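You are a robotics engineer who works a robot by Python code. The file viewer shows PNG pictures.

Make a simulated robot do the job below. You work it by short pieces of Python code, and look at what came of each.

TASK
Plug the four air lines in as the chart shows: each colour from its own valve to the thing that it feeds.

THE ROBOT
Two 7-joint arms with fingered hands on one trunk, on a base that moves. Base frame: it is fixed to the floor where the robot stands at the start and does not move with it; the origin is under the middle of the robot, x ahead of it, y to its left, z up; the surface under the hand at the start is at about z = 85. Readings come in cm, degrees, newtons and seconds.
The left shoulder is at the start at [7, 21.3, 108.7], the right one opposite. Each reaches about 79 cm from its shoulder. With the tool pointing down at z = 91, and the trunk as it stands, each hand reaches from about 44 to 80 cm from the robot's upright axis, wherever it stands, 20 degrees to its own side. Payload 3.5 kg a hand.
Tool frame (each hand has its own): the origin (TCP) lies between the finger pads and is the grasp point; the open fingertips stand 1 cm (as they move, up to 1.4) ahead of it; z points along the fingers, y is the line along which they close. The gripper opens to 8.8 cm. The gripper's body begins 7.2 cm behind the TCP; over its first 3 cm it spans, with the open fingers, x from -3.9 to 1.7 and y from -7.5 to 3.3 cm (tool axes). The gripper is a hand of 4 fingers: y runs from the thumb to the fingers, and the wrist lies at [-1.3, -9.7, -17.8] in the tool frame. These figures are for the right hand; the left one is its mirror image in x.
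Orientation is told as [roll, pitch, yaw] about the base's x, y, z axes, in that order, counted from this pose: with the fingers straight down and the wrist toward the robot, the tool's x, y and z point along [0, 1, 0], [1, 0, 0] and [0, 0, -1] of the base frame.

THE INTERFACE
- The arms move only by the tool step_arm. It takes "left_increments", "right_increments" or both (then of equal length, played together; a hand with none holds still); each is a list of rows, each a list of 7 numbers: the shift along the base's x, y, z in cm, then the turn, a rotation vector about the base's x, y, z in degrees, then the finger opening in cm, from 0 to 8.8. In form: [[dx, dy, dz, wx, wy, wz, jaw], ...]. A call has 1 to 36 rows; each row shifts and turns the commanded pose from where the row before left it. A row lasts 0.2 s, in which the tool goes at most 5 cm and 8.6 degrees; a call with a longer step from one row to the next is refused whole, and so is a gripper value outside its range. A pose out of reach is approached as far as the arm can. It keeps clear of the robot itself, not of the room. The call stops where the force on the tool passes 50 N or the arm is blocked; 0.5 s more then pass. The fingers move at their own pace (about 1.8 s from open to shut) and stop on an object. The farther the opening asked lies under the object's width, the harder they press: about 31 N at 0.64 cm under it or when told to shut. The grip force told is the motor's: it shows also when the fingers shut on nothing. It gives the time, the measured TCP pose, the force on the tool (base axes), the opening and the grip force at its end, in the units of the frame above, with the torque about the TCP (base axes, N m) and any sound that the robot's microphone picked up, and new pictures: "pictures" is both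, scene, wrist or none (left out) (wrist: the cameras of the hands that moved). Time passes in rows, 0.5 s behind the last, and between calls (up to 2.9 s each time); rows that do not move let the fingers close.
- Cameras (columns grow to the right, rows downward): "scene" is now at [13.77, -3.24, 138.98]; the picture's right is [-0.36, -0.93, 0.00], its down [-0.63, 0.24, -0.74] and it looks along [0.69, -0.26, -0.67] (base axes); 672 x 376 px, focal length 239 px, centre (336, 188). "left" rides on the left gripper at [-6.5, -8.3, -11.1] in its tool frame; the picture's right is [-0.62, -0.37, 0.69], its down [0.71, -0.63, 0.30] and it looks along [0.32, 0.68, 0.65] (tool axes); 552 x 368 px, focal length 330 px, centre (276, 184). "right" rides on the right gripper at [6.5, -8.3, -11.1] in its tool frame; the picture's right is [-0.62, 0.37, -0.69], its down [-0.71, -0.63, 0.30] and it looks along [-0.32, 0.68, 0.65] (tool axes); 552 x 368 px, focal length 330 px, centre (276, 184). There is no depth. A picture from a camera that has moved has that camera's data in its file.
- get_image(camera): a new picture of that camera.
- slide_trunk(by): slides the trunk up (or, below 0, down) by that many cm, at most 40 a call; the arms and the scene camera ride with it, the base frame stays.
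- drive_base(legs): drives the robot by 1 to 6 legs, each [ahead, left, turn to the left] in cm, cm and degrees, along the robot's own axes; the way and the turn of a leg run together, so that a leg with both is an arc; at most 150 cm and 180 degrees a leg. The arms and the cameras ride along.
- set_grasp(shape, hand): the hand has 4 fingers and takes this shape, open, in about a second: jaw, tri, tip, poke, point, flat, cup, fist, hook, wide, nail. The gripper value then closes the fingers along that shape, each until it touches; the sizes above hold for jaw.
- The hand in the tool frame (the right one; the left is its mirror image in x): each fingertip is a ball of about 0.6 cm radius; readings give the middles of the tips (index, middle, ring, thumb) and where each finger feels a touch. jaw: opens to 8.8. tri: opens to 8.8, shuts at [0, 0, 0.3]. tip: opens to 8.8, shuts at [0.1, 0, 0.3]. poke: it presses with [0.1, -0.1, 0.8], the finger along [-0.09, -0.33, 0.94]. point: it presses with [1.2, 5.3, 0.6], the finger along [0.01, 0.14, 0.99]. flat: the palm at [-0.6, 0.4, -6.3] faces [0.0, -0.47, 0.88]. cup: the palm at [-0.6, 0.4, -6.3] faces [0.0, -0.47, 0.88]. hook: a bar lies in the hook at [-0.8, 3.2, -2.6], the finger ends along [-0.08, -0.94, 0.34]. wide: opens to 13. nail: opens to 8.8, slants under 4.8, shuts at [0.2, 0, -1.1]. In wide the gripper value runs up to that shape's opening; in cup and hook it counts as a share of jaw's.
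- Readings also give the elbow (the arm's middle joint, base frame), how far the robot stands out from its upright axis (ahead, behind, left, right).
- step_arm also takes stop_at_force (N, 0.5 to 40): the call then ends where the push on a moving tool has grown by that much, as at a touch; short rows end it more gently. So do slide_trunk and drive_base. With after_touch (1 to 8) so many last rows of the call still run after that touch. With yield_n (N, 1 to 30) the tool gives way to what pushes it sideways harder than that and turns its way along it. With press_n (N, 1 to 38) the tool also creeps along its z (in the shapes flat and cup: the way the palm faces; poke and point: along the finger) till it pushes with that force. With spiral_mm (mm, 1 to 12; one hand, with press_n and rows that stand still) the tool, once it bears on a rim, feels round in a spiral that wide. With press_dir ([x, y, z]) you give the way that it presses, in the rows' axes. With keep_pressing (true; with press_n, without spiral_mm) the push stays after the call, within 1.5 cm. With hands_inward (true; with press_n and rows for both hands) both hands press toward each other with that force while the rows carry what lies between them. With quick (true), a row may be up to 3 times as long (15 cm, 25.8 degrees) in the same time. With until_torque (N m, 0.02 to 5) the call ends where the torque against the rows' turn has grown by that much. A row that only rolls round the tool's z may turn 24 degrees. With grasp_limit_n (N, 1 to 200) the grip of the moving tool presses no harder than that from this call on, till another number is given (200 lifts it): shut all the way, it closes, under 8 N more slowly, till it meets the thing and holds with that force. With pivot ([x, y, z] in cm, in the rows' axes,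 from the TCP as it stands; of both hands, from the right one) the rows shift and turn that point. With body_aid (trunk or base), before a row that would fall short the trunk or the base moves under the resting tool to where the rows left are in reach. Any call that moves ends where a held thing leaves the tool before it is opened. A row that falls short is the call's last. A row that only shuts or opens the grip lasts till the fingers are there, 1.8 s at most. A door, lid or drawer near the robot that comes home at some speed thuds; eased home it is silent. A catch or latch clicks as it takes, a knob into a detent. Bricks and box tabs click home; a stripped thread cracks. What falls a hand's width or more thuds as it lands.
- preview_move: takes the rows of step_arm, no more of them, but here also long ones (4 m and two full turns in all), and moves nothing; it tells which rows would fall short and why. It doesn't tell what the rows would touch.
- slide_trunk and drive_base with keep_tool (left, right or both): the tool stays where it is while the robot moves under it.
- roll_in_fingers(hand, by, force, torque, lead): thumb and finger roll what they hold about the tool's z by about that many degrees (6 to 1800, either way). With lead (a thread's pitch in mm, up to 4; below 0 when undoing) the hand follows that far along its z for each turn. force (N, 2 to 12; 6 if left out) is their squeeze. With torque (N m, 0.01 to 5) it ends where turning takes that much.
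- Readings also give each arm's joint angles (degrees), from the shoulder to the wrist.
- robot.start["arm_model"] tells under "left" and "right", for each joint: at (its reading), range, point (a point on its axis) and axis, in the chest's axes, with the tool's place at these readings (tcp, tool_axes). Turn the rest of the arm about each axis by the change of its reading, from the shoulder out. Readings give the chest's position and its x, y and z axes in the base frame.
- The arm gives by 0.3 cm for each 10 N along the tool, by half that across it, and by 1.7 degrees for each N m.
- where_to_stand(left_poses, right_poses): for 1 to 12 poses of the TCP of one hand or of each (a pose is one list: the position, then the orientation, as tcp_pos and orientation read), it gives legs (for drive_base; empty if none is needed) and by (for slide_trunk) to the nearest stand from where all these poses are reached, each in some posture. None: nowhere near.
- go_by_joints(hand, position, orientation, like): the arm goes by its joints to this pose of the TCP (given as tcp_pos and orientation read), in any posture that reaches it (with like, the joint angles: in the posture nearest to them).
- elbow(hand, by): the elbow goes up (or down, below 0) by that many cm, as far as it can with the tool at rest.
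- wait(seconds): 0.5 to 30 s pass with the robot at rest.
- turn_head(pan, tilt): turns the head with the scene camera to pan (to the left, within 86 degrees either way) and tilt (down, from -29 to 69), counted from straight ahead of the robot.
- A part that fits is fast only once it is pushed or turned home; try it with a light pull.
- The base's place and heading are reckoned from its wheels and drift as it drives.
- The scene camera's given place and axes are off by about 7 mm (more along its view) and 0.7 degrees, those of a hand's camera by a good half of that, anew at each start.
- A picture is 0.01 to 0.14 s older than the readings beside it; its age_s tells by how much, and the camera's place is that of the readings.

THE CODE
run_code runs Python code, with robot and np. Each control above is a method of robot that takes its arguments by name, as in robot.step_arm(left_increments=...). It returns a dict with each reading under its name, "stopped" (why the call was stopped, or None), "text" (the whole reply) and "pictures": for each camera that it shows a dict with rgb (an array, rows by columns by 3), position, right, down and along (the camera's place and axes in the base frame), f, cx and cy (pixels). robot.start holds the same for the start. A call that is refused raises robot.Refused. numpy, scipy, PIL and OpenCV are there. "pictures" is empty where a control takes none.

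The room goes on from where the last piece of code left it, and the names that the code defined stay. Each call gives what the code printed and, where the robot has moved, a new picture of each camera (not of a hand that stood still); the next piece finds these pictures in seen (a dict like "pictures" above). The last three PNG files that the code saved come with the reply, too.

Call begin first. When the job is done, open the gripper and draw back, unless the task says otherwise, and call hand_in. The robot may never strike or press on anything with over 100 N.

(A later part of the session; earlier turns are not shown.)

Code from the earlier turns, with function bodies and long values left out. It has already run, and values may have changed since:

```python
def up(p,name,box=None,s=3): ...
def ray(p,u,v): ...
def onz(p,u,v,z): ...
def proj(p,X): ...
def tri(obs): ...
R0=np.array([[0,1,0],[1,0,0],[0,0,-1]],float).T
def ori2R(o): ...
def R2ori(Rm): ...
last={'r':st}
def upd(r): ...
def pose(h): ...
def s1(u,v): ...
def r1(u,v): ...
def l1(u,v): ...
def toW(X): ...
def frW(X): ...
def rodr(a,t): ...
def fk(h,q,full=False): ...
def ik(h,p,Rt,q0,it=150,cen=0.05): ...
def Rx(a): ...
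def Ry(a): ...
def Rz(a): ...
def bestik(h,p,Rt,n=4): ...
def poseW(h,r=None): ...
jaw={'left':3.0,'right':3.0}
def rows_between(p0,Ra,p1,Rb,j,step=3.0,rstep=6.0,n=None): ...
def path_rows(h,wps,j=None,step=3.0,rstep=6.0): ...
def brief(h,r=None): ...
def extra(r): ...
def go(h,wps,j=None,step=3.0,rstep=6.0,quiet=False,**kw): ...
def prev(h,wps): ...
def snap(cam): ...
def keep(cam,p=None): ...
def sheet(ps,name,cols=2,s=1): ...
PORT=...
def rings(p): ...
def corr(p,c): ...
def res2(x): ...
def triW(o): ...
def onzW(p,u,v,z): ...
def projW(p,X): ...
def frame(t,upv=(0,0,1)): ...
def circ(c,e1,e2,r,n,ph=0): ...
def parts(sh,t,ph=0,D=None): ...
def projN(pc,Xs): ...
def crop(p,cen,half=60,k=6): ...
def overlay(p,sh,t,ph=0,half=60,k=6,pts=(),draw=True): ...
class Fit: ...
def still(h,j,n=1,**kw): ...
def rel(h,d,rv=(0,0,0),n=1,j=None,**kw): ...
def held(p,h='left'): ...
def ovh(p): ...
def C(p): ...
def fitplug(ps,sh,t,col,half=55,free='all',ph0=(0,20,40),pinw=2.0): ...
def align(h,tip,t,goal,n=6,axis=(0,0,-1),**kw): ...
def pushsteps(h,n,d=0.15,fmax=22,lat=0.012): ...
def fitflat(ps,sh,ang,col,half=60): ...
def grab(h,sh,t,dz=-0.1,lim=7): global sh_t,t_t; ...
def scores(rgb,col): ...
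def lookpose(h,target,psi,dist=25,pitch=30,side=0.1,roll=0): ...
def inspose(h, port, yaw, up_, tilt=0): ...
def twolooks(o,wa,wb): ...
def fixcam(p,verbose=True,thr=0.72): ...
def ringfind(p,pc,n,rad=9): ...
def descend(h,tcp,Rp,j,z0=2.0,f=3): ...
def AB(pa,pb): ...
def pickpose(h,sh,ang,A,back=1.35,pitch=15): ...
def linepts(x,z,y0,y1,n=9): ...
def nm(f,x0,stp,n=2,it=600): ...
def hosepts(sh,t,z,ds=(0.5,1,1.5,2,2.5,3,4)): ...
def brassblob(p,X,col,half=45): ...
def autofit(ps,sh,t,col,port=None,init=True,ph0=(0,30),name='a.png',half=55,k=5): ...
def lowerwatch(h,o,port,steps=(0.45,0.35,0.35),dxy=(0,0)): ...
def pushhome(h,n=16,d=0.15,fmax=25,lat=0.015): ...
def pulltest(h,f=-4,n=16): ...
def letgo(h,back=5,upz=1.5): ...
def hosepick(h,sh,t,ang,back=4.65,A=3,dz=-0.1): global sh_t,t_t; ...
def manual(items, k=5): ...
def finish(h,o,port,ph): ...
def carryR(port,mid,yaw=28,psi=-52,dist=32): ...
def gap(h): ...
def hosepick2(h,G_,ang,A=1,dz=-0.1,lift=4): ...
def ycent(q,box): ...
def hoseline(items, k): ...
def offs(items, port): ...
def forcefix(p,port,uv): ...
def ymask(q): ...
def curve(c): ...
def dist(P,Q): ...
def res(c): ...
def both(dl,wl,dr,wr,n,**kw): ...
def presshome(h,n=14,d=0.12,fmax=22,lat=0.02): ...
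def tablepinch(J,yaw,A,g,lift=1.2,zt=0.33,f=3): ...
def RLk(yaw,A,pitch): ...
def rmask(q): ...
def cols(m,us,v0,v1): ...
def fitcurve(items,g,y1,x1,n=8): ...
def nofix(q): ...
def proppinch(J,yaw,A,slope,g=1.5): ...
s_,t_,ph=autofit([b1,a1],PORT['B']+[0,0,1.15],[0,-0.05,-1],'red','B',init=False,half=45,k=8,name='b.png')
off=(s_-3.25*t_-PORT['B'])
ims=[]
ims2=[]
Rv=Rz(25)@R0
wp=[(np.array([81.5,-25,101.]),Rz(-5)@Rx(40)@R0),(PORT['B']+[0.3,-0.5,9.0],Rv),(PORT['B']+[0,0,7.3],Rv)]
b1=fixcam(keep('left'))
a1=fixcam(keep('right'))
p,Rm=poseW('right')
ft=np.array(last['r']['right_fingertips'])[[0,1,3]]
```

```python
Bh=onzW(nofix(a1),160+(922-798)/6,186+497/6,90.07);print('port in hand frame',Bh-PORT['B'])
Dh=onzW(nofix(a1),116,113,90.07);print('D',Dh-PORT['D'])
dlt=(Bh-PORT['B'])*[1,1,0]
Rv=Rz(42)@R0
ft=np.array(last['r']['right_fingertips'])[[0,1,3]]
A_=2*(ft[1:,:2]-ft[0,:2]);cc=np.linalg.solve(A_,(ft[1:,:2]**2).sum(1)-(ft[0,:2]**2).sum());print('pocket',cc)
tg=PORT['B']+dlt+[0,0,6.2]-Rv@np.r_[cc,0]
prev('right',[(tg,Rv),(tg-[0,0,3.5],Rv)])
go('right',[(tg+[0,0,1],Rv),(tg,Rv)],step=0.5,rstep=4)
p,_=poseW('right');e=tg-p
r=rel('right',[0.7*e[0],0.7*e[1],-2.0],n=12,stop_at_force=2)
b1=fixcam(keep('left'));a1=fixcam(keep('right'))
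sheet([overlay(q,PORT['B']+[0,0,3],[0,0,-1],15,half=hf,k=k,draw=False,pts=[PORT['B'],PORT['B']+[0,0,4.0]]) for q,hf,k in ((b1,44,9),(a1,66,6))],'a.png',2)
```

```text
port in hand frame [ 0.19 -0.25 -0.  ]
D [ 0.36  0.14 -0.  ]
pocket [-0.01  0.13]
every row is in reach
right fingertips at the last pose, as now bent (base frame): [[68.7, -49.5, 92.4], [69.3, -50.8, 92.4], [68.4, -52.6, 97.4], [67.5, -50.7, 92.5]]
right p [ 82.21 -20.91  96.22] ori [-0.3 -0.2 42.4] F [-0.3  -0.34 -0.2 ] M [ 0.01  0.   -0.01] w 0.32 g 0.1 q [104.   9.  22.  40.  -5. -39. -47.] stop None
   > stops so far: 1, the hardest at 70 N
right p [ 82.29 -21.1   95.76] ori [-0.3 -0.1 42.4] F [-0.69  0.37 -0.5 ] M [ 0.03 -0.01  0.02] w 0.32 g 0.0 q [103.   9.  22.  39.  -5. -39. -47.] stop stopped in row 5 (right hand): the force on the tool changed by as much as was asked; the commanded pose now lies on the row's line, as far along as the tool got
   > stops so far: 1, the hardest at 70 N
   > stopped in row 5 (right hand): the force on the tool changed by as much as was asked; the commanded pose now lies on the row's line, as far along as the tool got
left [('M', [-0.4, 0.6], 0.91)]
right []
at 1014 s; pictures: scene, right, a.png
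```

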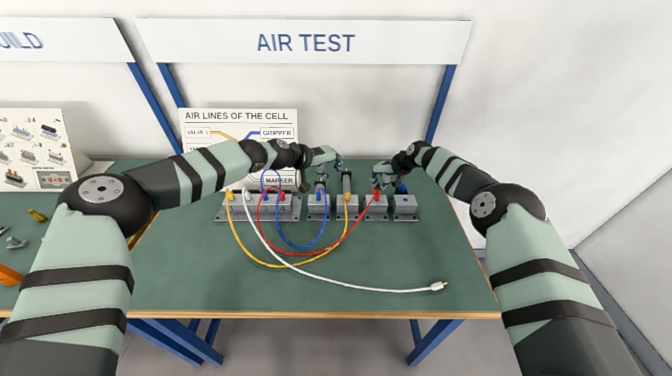

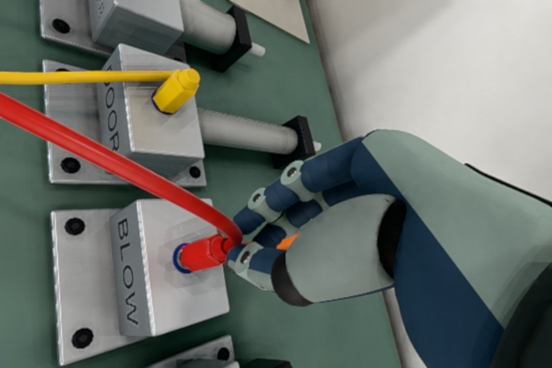

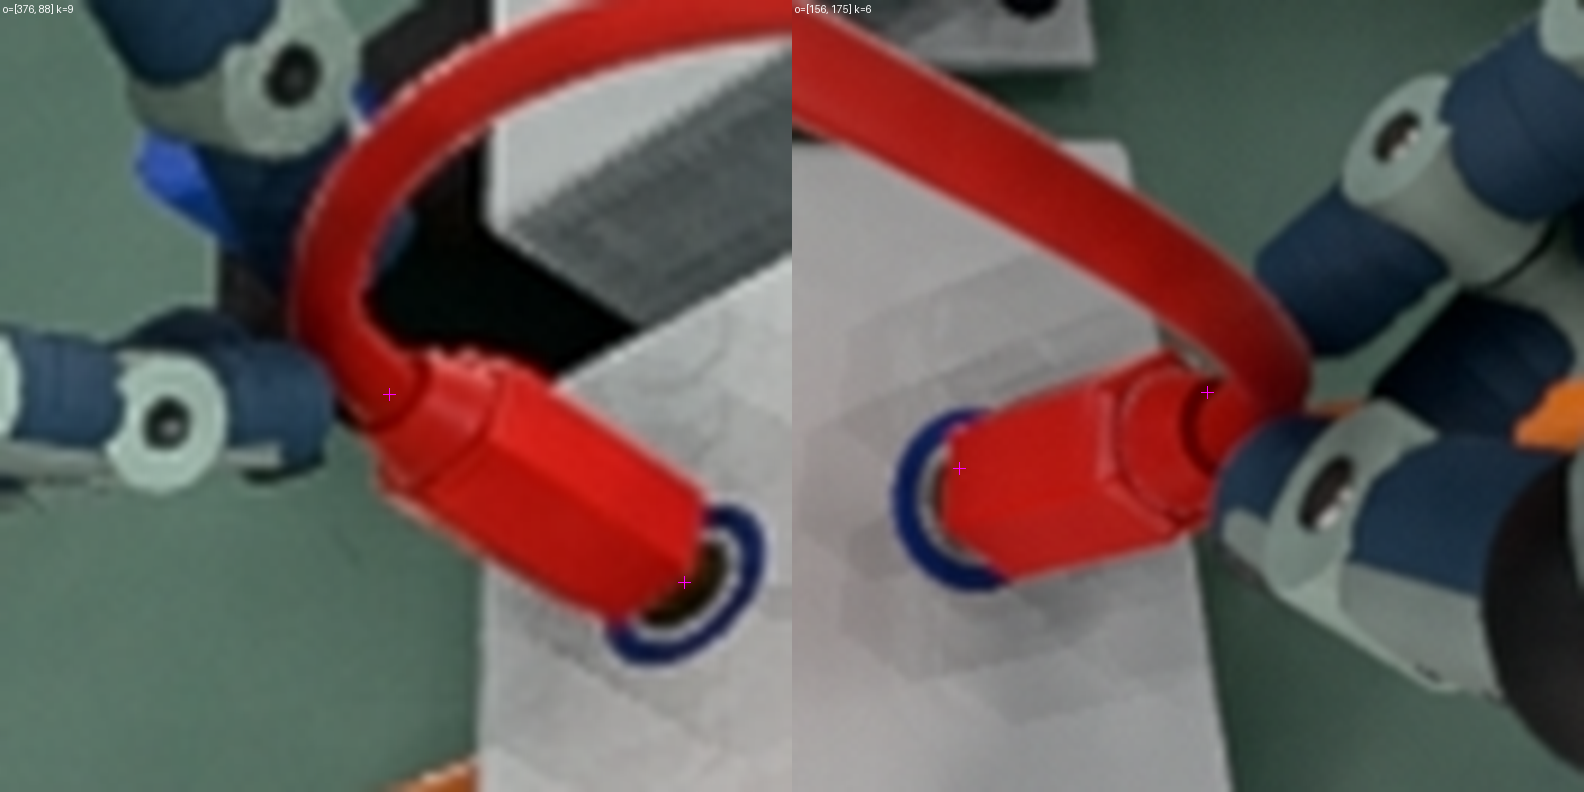

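```python
rel('right',[0,0.05,-0.6],n=4)
print(presshome('right',8,d=0.15,fmax=8))
b1=fixcam(keep('left'));a1=fixcam(keep('right'))
sheet([overlay(q,PORT['B']+[0,0,3],[0,0,-1],15,half=hf,k=k,draw=False,pts=[PORT['B'],PORT['B']+[0,0,4.0]]) for q,hf,k in ((b1,44,9),(a1,66,6))],'a.png',2)
```

```text
right p [ 82.27 -20.93  95.23] ori [-0.3 -0.2 42.4] F [-0.22  0.02  0.5 ] M [ 0.02 -0.01  0.03] w 0.13 g 0.1 q [102.   9.  22.  40.  -5. -38. -47.] stop None
   > stops so far: 1, the hardest at 70 N
0 [ 82.19 -20.86  94.93] [-0.12 -0.36  0.36] 0.43 None [] 
1 [ 82.1  -20.84  94.74] [-0.1   0.27 -0.01] 0.44 None [] 
2 [ 82.03 -20.94  94.62] [ 0.7  -0.46  0.23] 0.44 None [] 
3 [ 82.15 -20.94  94.67] [-0.17 -0.11  0.45] 0.44 [None, None, None, [0.05, -0.46, 0.7]] [] 
4 [ 82.09 -20.9   94.5 ] [-0.28 -0.06  1.37] 0.28 [[0.4, 0.47, 0.45], None, None, [0.07, -0.32, 0.44]] [] 
5 [ 82.15 -21.01  94.47] [-0.14 -0.07  2.52] 0.25 [[0.46, 0.4, 0.49], [-0.33, 0.66, 0.97], None, [0.14, -0.35, 0.3]] [] 
6 [ 82.17 -20.99  94.44] [-0.28 -0.18  3.01] 0.32 [[0.36, 0.54, 0.35], [-0.36, 0.49, 0.93], None, [0.12, -0.3, 0.28]] [] 
7 [ 82.33 -20.91  94.36] [-0.3  -0.03  4.84] 0.26 [[0.39, 0.56, 0.39], [-0.33, 0.49, 0.84], None, [0.1, -0.3, 0.38]] [] 
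False
left [('M', [-0.4, 0.8], 0.91)]
right []
at 1023 s; pictures: scene, right, a.png
```

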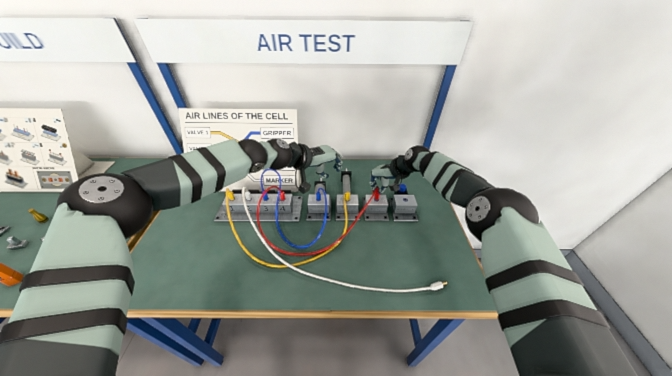

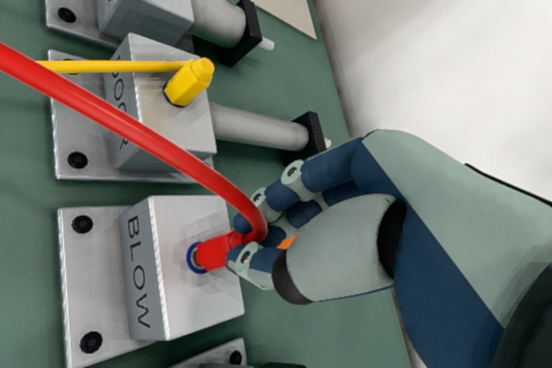

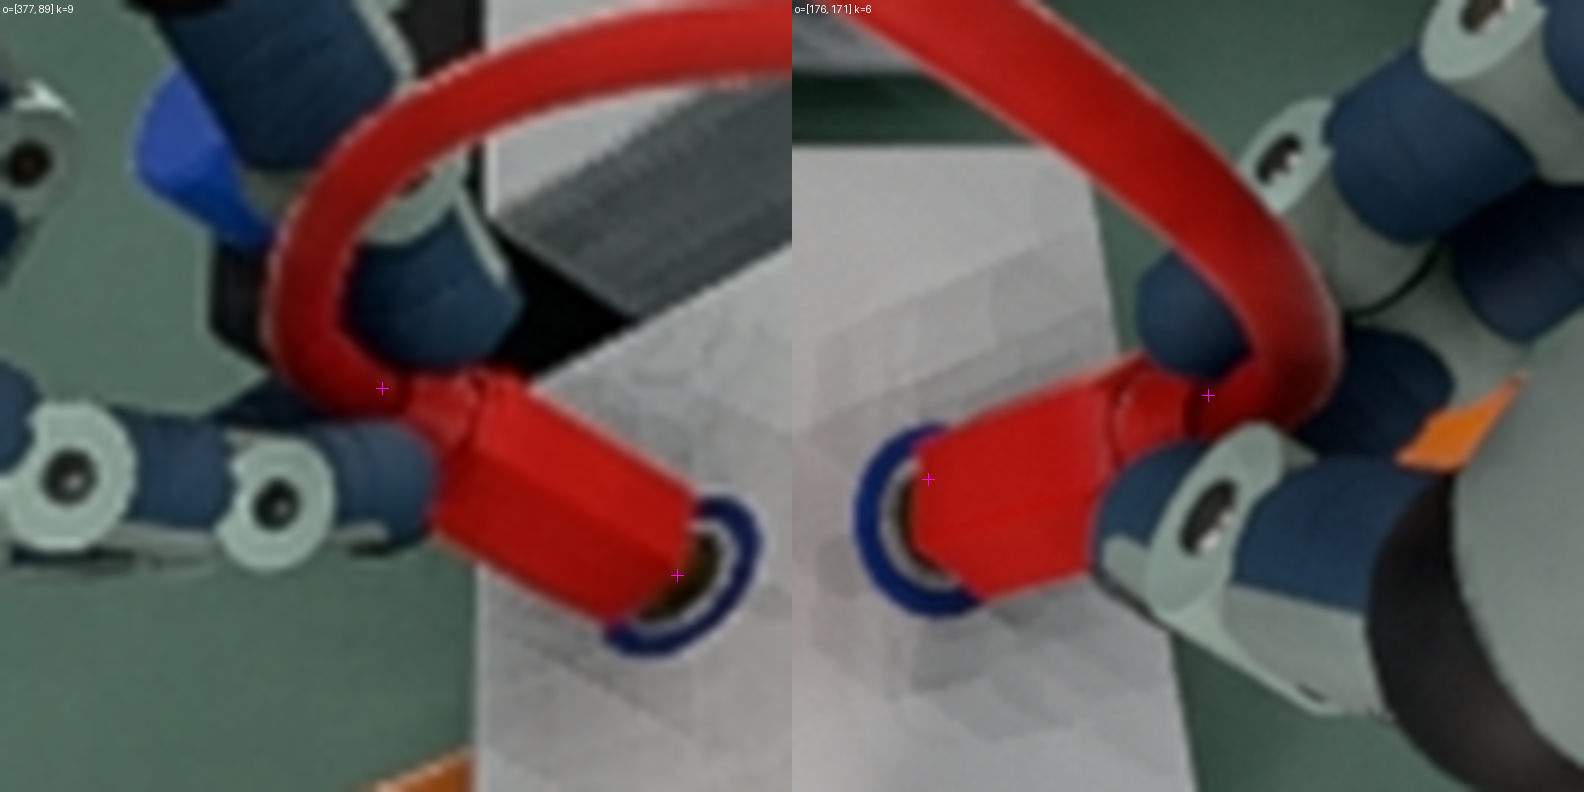

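```python
ok=presshome('right',16,d=0.14,fmax=23);print(ok)
b1=fixcam(keep('left'));a1=fixcam(keep('right'))
sheet([overlay(q,PORT['B']+[0,0,2],[0,0,-1],15,half=hf,k=k,draw=False,pts=[PORT['B']]) for q,hf,k in ((b1,44,9),(a1,66,6))],'a.png',2)
```

```text
0 [ 82.21 -20.94  94.32] [-0.16  0.32  6.58] 0.34 [[0.31, 0.52, 0.37], [-0.35, 0.46, 0.94], None, [0.06, -0.38, 0.4]] [] 
1 [ 82.34 -20.92  94.24] [ 0.37 -0.31  8.71] 0.31 [[0.33, 0.47, 0.47], [-0.4, 0.38, 0.92], None, [0.01, -0.37, 0.35]] [] 
2 [ 82.29 -20.9   94.19] [ 0.22 -0.2  10.27] 0.38 [[0.43, 0.5, 0.3], [-0.47, 0.51, 0.84], None, [0.07, -0.48, 0.41]] [] 
3 [ 82.37 -20.86  94.08] [-0.51 -1.27 11.01] 0.28 [[0.46, 0.52, 0.54], [-0.42, 0.47, 0.94], None, [-0.01, -0.42, 0.34]] [] 
4 [ 82.43 -20.98  94.2 ] [ 0.59 -0.72 12.26] 0.3 [[0.39, 0.53, 0.56], [-0.39, 0.56, 0.9], None, [0.16, -0.31, 0.5]] [] 
5 [ 82.46 -20.98  94.16] [ 0.67 -0.85 13.87] 0.08 [[0.45, 0.47, 0.51], [-0.43, 0.46, 0.91], None, [0.11, -0.37, 0.54]] [] 
6 [ 82.26 -21.02  94.12] [ 0.23 -0.83 14.27] 0.27 [[0.42, 0.46, 0.41], [-0.35, 0.5, 0.87], None, [0.05, -0.39, 0.41]] [] 
7 [ 82.31 -20.87  93.75] [-0.08 -0.47 12.3 ] 0.37 [[0.42, 0.53, 0.44], [-0.45, 0.46, 1.02], None, [0.08, -0.3, 0.33]] ['heard: snap'] 
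True
left [('M', [-1.2, 0.4], 0.91)]
right []
at 1030 s; pictures: scene, right, a.png
```

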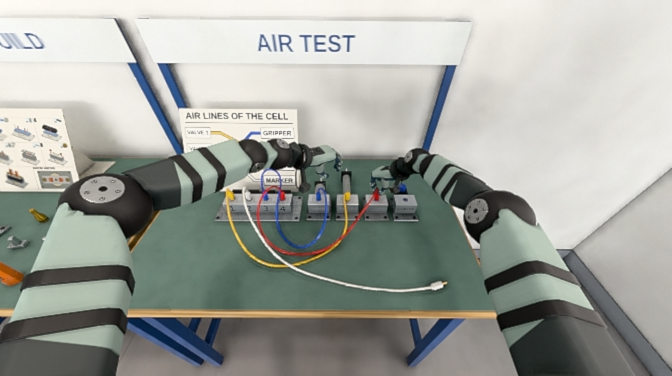

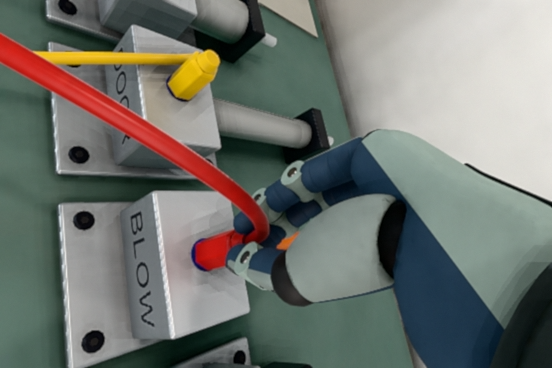

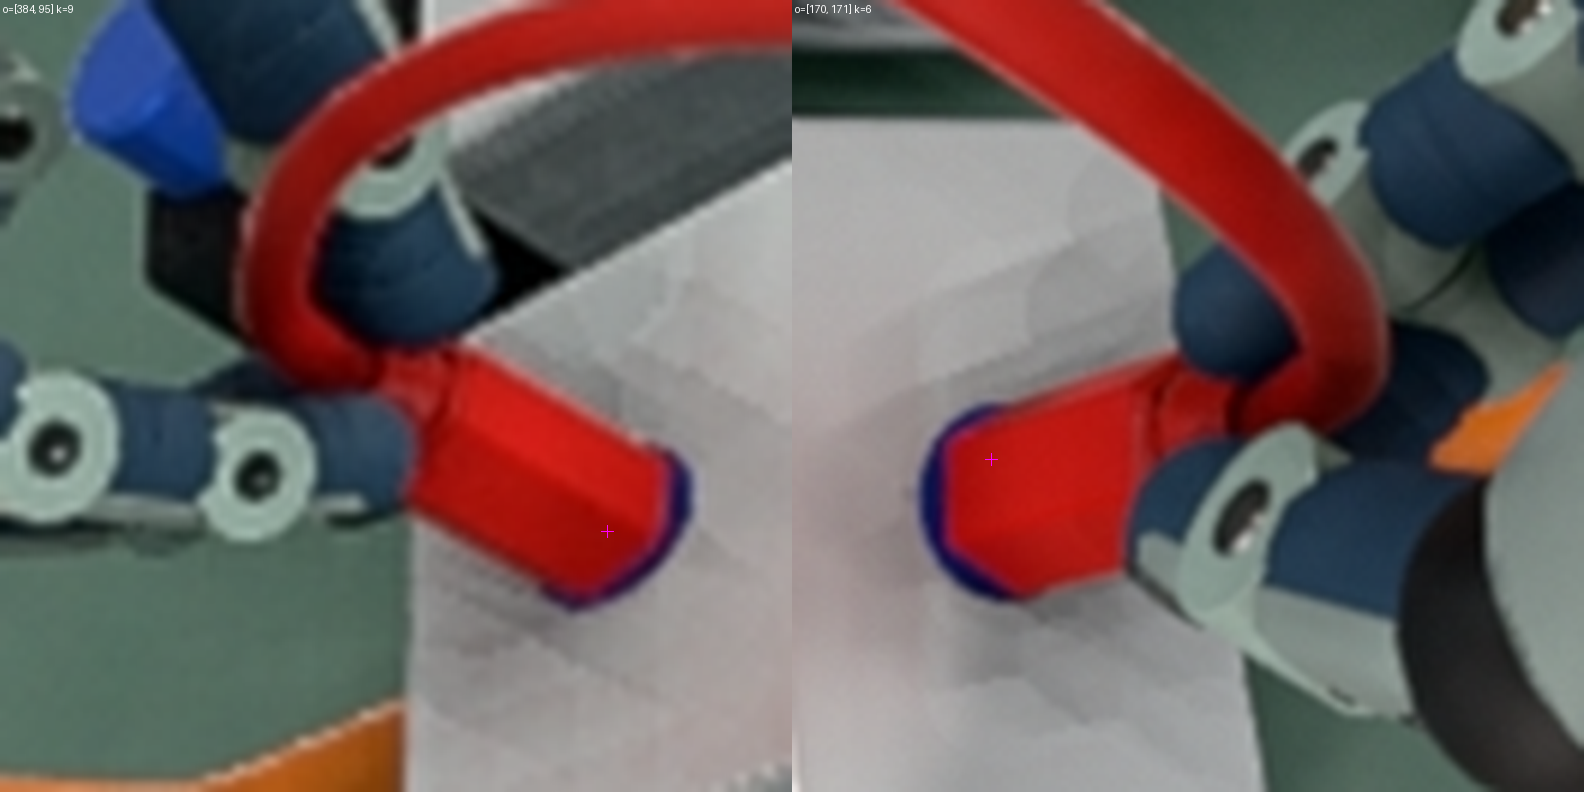

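```python
presshome('right',3,d=0.14,fmax=16)
rel('right',[0,0,1.1],n=3)
jaw['right']=2.6
upd(robot.step_arm(right_increments=[[0,0,0,0,0,0,2.6]]*2))
rel('right',[0.3,-0.5,5.0],n=6)
b1=fixcam(keep('left'));a1=fixcam(keep('right'))
sheet([overlay(q,PORT[n],[0,0,-1],15,half=hf,k=k,draw=True,pts=[PORT[n]]) for q,hf,k,n in ((b1,33,9,'B'),(b1,33,9,'D'),(a1,50,6,'B'))],'a.png',3)
```

```text
0 [ 82.32 -20.85  93.73] [-0.33 -1.16 14.14] 0.37 [[0.38, 0.47, 0.38], [-0.46, 0.52, 0.9], None, [0.16, -0.45, 0.37]] [] 
1 [ 82.28 -21.    93.65] [-0.6  -0.51 15.8 ] 0.46 [[0.43, 0.36, 0.44], [-0.36, 0.5, 0.97], None, [0.09, -0.51, 0.4]] [] 
2 [ 82.26 -20.99  93.65] [-1.61 -1.48 17.64] 0.17 [[0.37, 0.47, 0.39], [-0.48, 0.48, 0.91], None, [-0.04, -0.39, 0.5]] [] 
right p [ 82.23 -21.11  93.86] ori [-0.4 -0.3 42.3] F [ 0.17 -0.15  1.5 ] M [0.03 0.04 0.02] w 0.24 g 0.0 q [100.   9.  22.  37.  -6. -38. -47.] stop None
   > right_touch: [[0.34, 0.65, 0.5], -, -, [0.03, -0.22, 0.35]]
   > stops so far: 1, the hardest at 70 N
right p [ 82.71 -21.63  98.44] ori [-0.3 -0.1 42.3] F [0.11 0.26 0.7 ] M [ 0.02 -0.01  0.04] w 2.77 g 0.1 q [105.   9.  22.  38.  -6. -42. -46.] stop None
   > stops so far: 1, the hardest at 70 N
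left [('M', [0.4, -0.8], 0.91)]
right []
at 1037 s; pictures: scene, right, a.png
```

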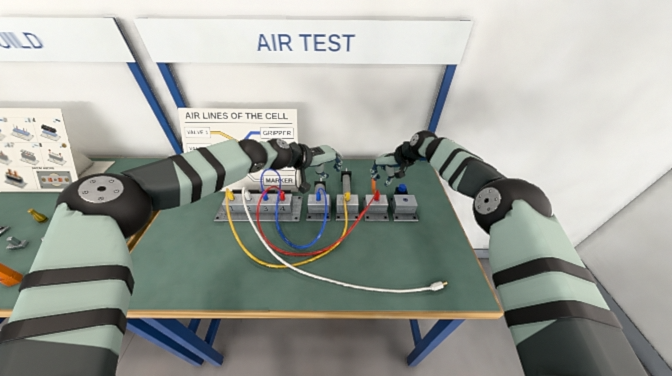

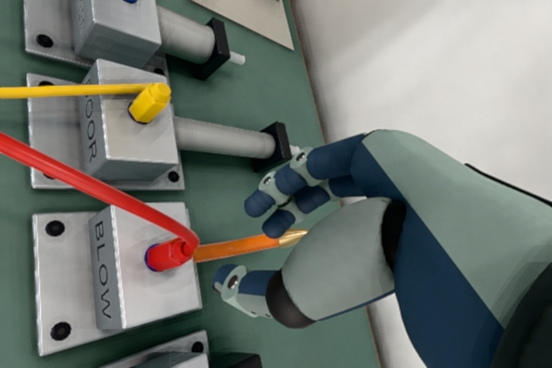

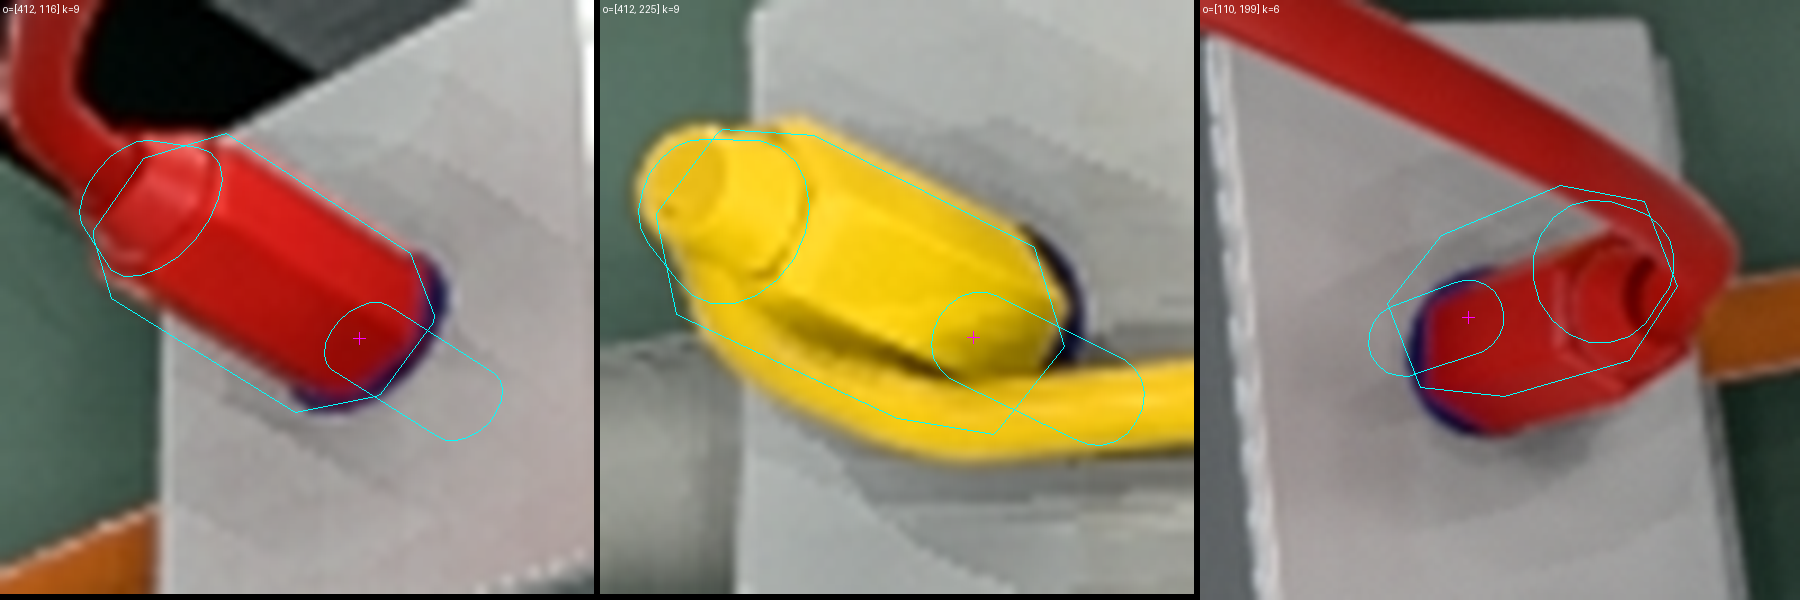

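```python
wp=[(np.array([80,-27,103.]),Rz(25)@R0),(np.array([66,-33,101.]),Rz(5)@R0),(np.array([56,-32,95.5]),Rz(0)@R0)]
prev('right',wp)
go('right',wp,j=2.2,step=2.5)
upd(robot.wait(seconds=0.5));aA=keep('right')
go('right',[(np.array([56,-32,91]),Rz(-20)@Ry(10)@R0)],quiet=True)
upd(robot.wait(seconds=0.5));aB=keep('right')
sheet([aA,aB],'a.png',2,1.7)
```

```text
every row is in reach
right fingertips at the last pose, as now bent (base frame): [[41.7, -50.6, 95.3], [41.1, -52.1, 95.3], [38.3, -52.4, 100.3], [37.8, -49.9, 95.4]]
right p [ 55.67 -31.94  95.68] ori [ 0.2 -0.1 -0.1] F [-0.19  0.46  0.4 ] M [-0.02 -0.03  0.03] w 2.2 g 0.0 q [147.  31.   7. 134.  18.  25. -18.] stop None
   > stops so far: 1, the hardest at 70 N
at 1044 s; pictures: scene, right, a.png
```

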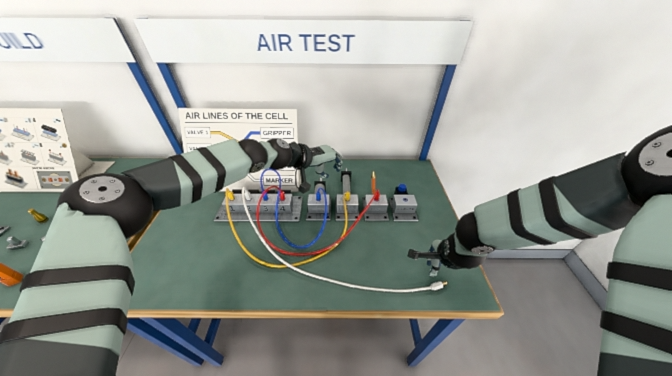

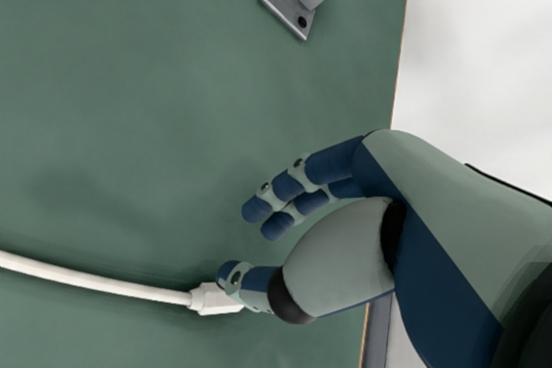

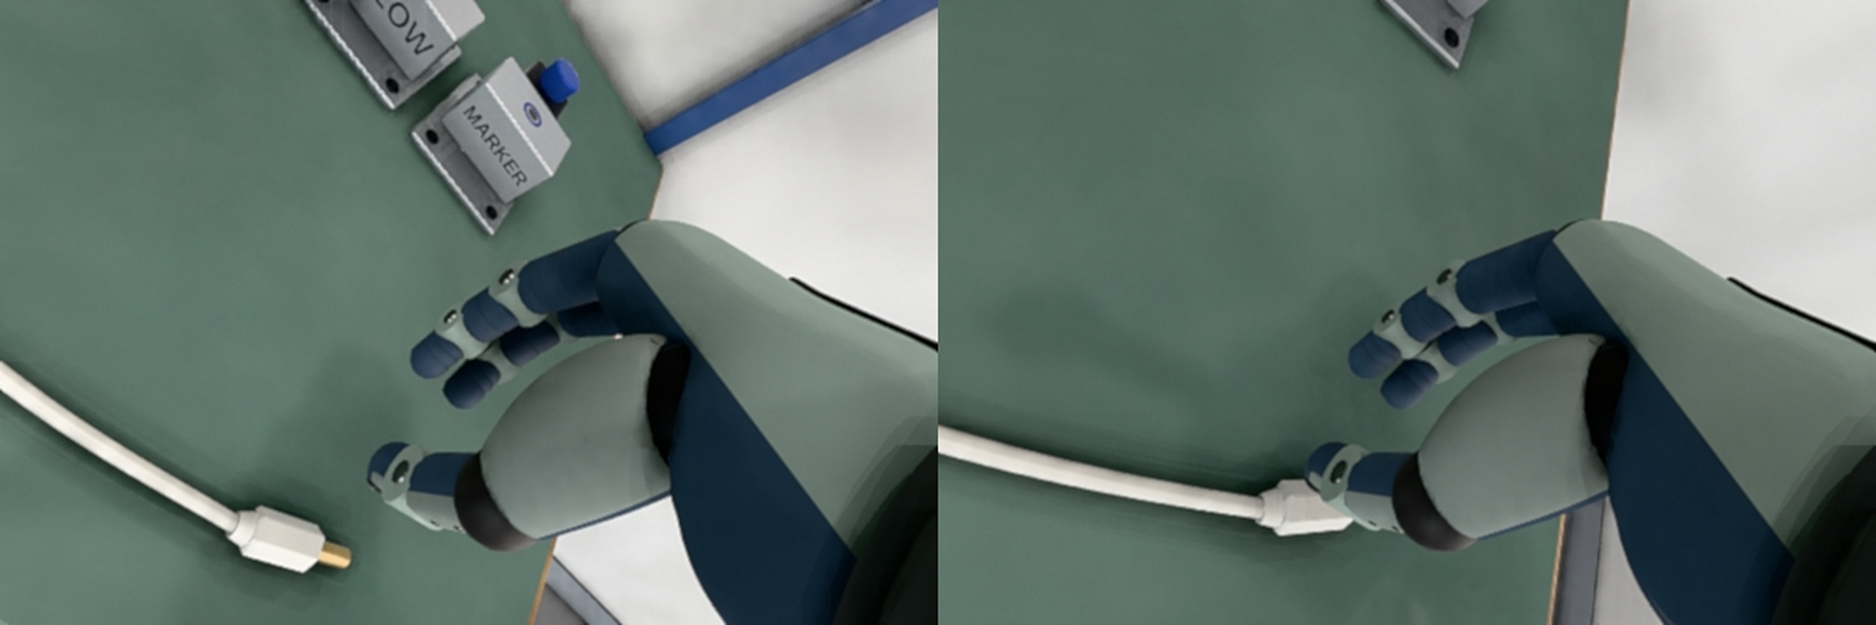

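```python
Ja=onzW(aA,236/1.7,524/1.7,85.78);Jb=onzW(aB,(1264-938)/1.7,508/1.7,85.78);Ta=onzW(aA,346/1.7,558/1.7,85.78);print(Ja,Jb,Ta)
Ha=onzW(aA,165/1.7,485/1.7,85.55);Hb=onzW(aB,(1175-938)/1.7,493/1.7,85.55);print(Ha,Hb)
J=0.5*(Ja+Jb);uu=0.5*(Ha+Hb)-J;yaw=np.degrees(np.arctan2(-uu[0],uu[1]));print(J,yaw)
a1,u=tablepinch(J,yaw,0,1.45)
sheet([overlay(nofix(a1),J,[0,0,-1],0,half=70,k=6,draw=False,pts=[J,J+1.4*u,J+2.8*u])],'a.png',1)
```

```text
[ 53.34 -32.3   85.78] [ 53.33 -32.52  85.78] [ 54.86 -36.9   85.78]
[ 52.99 -29.51  85.55] [ 52.99 -29.64  85.55]
[ 53.33 -32.41  85.78] 6.865406849194929
every row is in reach
right fingertips at the last pose, as now bent (base frame): [[39.3, -48.4, 85.9], [39.0, -49.9, 86.0], [36.5, -50.5, 90.9], [35.9, -48.2, 86.1]]
right p [ 53.4  -30.98  85.99] ori [-0.2 -0.1  6.9] F [-0.14 -0.71  1.1 ] M [-0.01  0.01  0.01] w 1.68 g 0.0 q [126.  35.   6. 131.   2.  40. -39.] stop stopped in row 7 (right hand): the force on the tool changed by as much as was asked; the commanded pose now lies on the row's line, as far along as the tool got
   > right_touch: [-, -, -, [0.23, -1.82, 0.96]]
   > stops so far: 1, the hardest at 70 N
   > stopped in row 7 (right hand): the force on the tool changed by as much as was asked; the commanded pose now lies on the row's line, as far along as the tool got
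J in tool [-1.42 -0.24  0.21]
right [('M', [0.2, 2.4], 0.73)]
at 1048 s; pictures: scene, right, a.png
```

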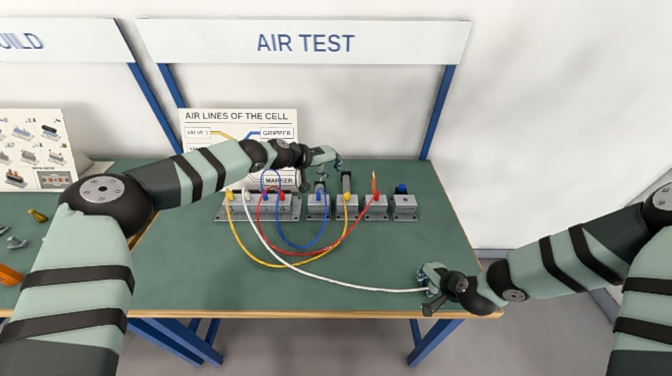

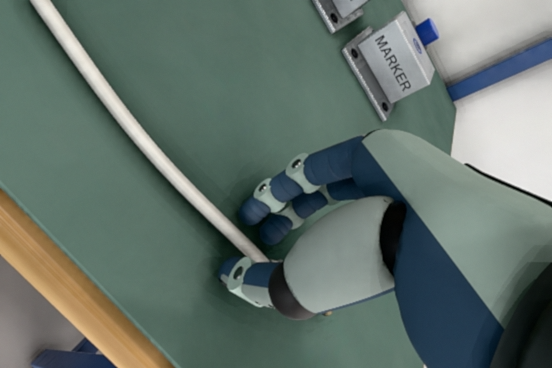

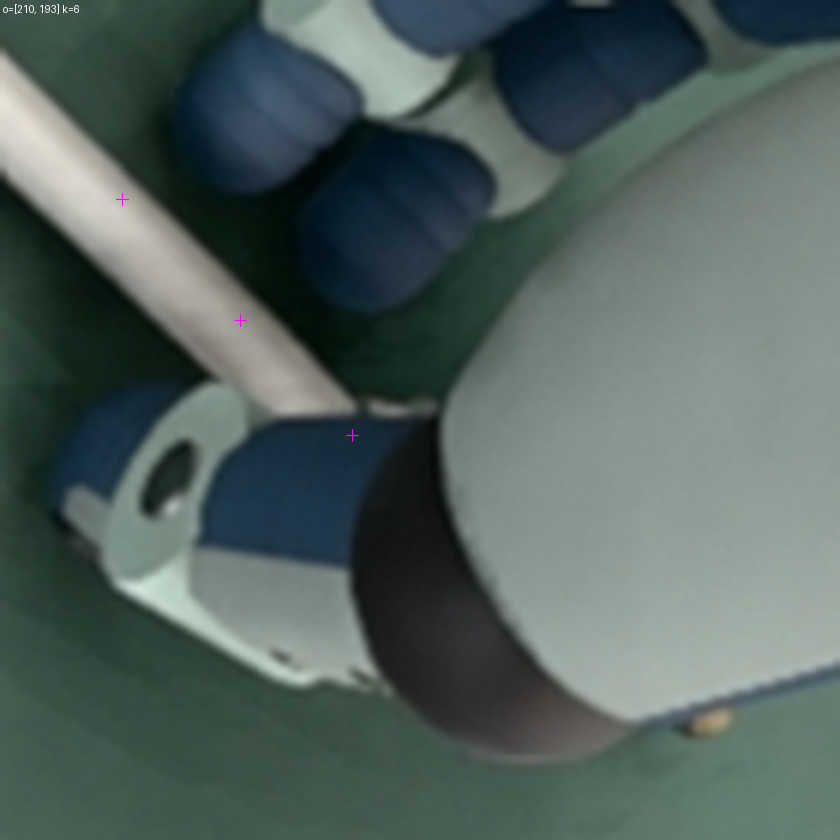

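```python
rel('right',[-0.12,0,-0.12])
for i in range(4):
    r=still('right',0,4,grasp_limit_n=7);gap('right')
    if r['right_grip_force']>6.3: break
a0=keep('right')
rel('right',[0,0.1,0.8],n=4);gap('right')
a1=keep('right')
sheet([crop(q,(260,260),70,5)[0] for q in (a0,a1)],'a.png',2)
```

```text
right p [ 53.23 -30.76  85.98] ori [-0.1 -0.1  6.9] F [ 0.75 -1.31  1.6 ] M [-0.01  0.01 -0.03] w 1.7 g 0.1 q [126.  35.   6. 131.   2.  40. -39.] stop None
   > right_touch: [[0.67, 1.55, 1.03], -, -, [0.21, -1.8, 1.02]]
   > stops so far: 1, the hardest at 70 N
right p [ 53.37 -30.76  86.14] ori [ 0.  -0.2  6.9] F [2.26 0.27 4.3 ] M [-0.03 -0.02  0.04] w 0.0 g 3.9 q [126.  35.   6. 131.   2.  40. -38.] stop None
   > left_mean force: [0.1, -0.23, 0.14]
   > right_mean force: [0.8, -0.75, 3.14]
   > right_touch: [-, [-1.09, 0.36, 1.11], -, [0.33, -1.49, 1.12]]
   > stops so far: 1, the hardest at 70 N
gaps [1.73 1.57] [[0.78, 0.5, 0.39], [-0.73, 0.34, 0.32], [0.07, -1.23, 0.28]]
right p [ 53.12 -30.64  86.13] ori [0.  0.  6.9] F [-0.54 -0.54  4.1 ] M [-0.01 -0.    0.01] w 0.0 g 6.7 q [126.  35.   6. 131.   3.  40. -38.] stop None
   > left_mean force: [-0.06, 0.1, -0.2]
   > right_mean force: [-0.94, -0.14, 3.96]
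   > right_touch: [-, [-1.05, 0.37, 1.08], -, [0.32, -1.42, 1.11]]
   > stops so far: 1, the hardest at 70 N
gaps [1.51 1.43] [[0.78, 0.5, 0.39], [-0.72, 0.42, 0.43], [-0.03, -1.01, 0.35]]
right p [ 53.15 -30.82  86.75] ori [ 0.1 -0.2  6.9] F [-0.28 -0.11 -0.3 ] M [-0.01 -0.01  0.  ] w 0.0 g 6.6 q [128.  35.   5. 132.   3.  39. -38.] stop None
   > stops so far: 1, the hardest at 70 N
gaps [1.6  1.43] [[0.84, 0.59, 0.49], [-0.72, 0.42, 0.43], [-0.03, -1.01, 0.35]]
at 1053 s; pictures: scene, right, a.png
```

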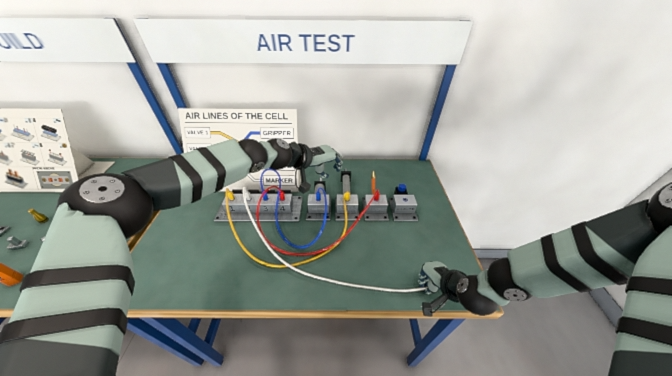

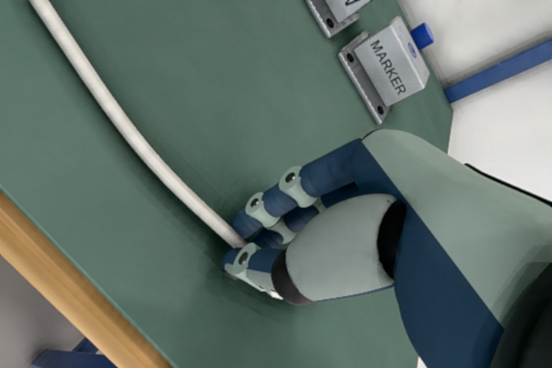

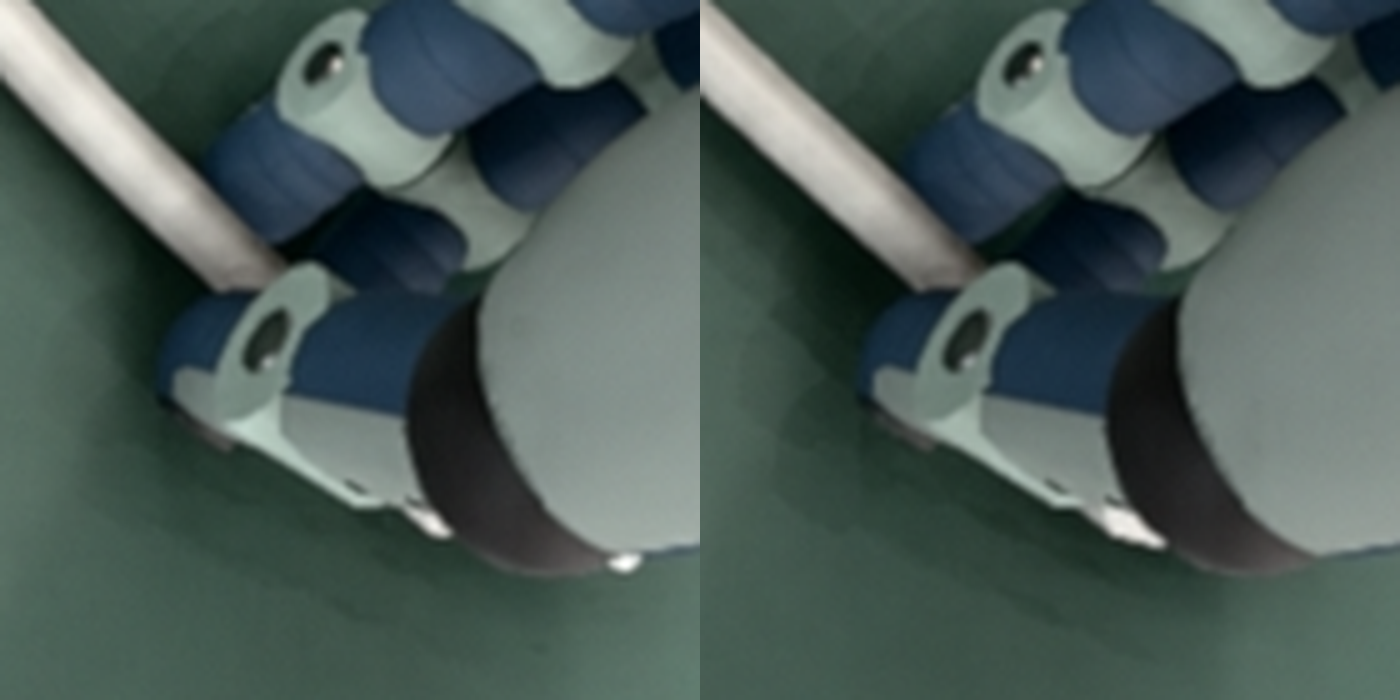

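```python
for w in [(np.array([55,-30.5,88.8]),Rz(7)@Rx(-3)@R0),(np.array([58,-30.5,91.8]),Rz(8)@Rx(0)@R0),(np.array([63,-31,92.6]),Rz(8)@Rx(15)@R0),(np.array([67,-32,93.5]),Rz(5)@Rx(35)@R0)]:
    go('right',[w],step=0.5,rstep=2,quiet=True);gap('right');print(last['r']['right_grip_force'])
    f=np.array(last['r']['right_fingertips'])
    if f[0,1]-f[3,1]<1.25: break
a=keep('right')
sheet([crop(a,(260,260),70,5)[0]],'a.png',1)
```

```text
gaps [1.53 1.43] [[0.78, 0.52, 0.37], [-0.72, 0.42, 0.43], [-0.03, -1.01, 0.35]]
7.0
gaps [1.53 1.43] [[0.78, 0.52, 0.37], [-0.72, 0.42, 0.43], [-0.03, -1.01, 0.35]]
7.3
gaps [1.53 1.43] [[0.78, 0.52, 0.37], [-0.72, 0.42, 0.43], [-0.03, -1.01, 0.35]]
6.9
gaps [1.53 1.43] [[0.78, 0.52, 0.37], [-0.72, 0.42, 0.43], [-0.03, -1.01, 0.35]]
6.7
at 1063 s; pictures: scene, right, a.png
```

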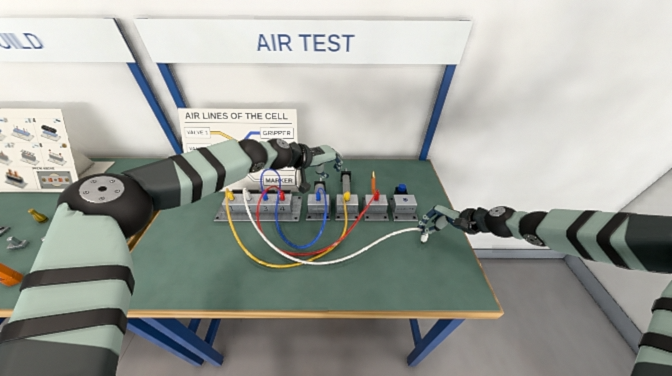

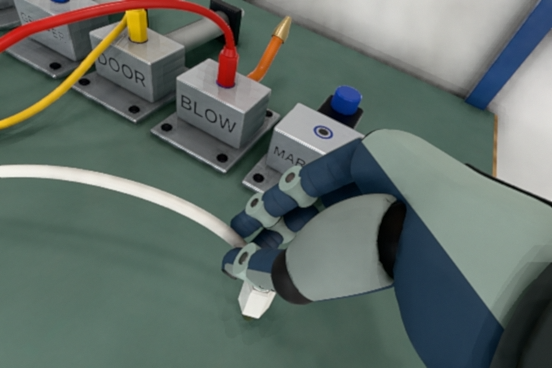

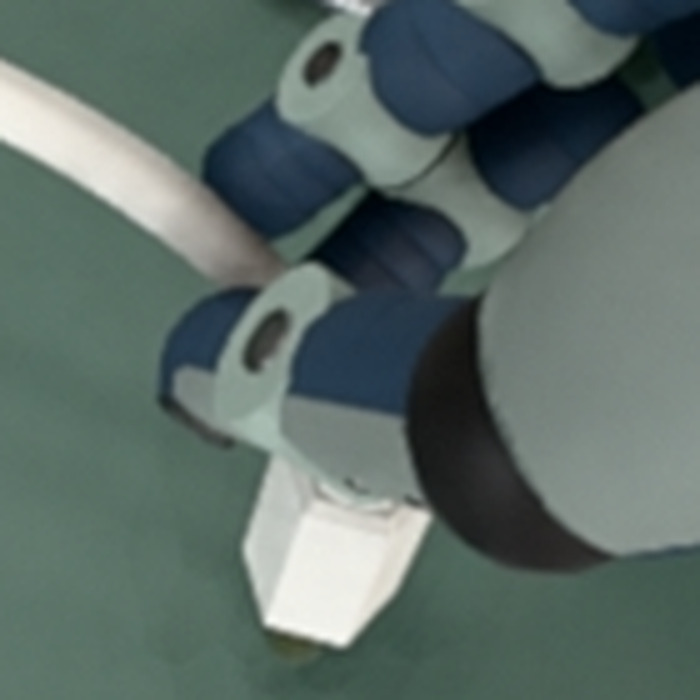

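```python
w1=lookpose('left',PORT['M']+[0,0,2.5],-70,32,pitch=18,roll=10,side=0.05);print(w1[0])
prev('left',[w1]);go('left',[w1],step=1.5,quiet=True)
Ri=Rz(-22)@Ry(-4)@Rx(85)@R0
tgt=PORT['M']+[0.1,-0.5,8.7]
wp=[(np.array([71,-33,97.0]),Rz(-8)@Rx(60)@R0),(tgt+[-6,-1.5,1.0],Ri),(tgt,Ri)]
prev('right',wp)
for w in wp:
    go('right',[w],step=1.0,rstep=3,quiet=True);gap('right')
    f=np.array(last['r']['right_fingertips'])
    if f[0,1]-f[3,1]<1.1: break
upd(robot.wait(seconds=1.5));brief('right')
b1=fixcam(keep('left'));a1=fixcam(keep('right'))
sheet([overlay(q,PORT['M']+[0,0,3.8],[0,0,-1],0,half=hf,k=k,draw=False,pts=[PORT['M'],PORT['M']+[0,0,2]]) for q,hf,k in ((b1,66,6),(a1,99,4))],'a.png',2)
```

```text
[ 84.29 -16.18 106.07]
left hand would fall short: row 2 (row 2: the arm is stretched; short by 4.2 cm and 7.0 degrees; no clear posture reaches the last pose from here; it does with the base 10.0 cm ahead and 0.0 to the left; with body_aid the robot looks for a place from which the rows are in reach)
left fingertips at the last pose, as now bent (base frame): [[71.0, -48.6, 106.2], [72.3, -48.7, 106.4], [73.5, -44.9, 110.6], [72.1, -45.1, 105.3]]
every row is in reach
right fingertips at the last pose, as now bent (base frame): [[65.1, -59.7, 99.5], [65.1, -59.9, 98.0], [60.3, -63.6, 97.1], [64.0, -58.8, 98.6]]
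gaps [1.53 1.43] [[0.78, 0.52, 0.37], [-0.72, 0.42, 0.43], [-0.03, -1.01, 0.35]]
gaps [1.53 1.43] [[0.78, 0.52, 0.37], [-0.72, 0.42, 0.43], [-0.03, -1.01, 0.35]]
gaps [1.53 1.43] [[0.78, 0.52, 0.37], [-0.72, 0.42, 0.43], [-0.03, -1.01, 0.35]]
right p [ 82.26 -31.12  98.65] ori [ 84.6  -4.  -21.9] F [ 0.39 -0.7  -0.9 ] M [ 0.01 -0.02 -0.01] w 0.0 g 6.7 q [ 78.  40.  51.  49. -45.  -9.  14.] stop None
left [('M', [-2.0, 1.2], 0.92)]
right []
at 1076 s; pictures: scene, right, left, a.png
```

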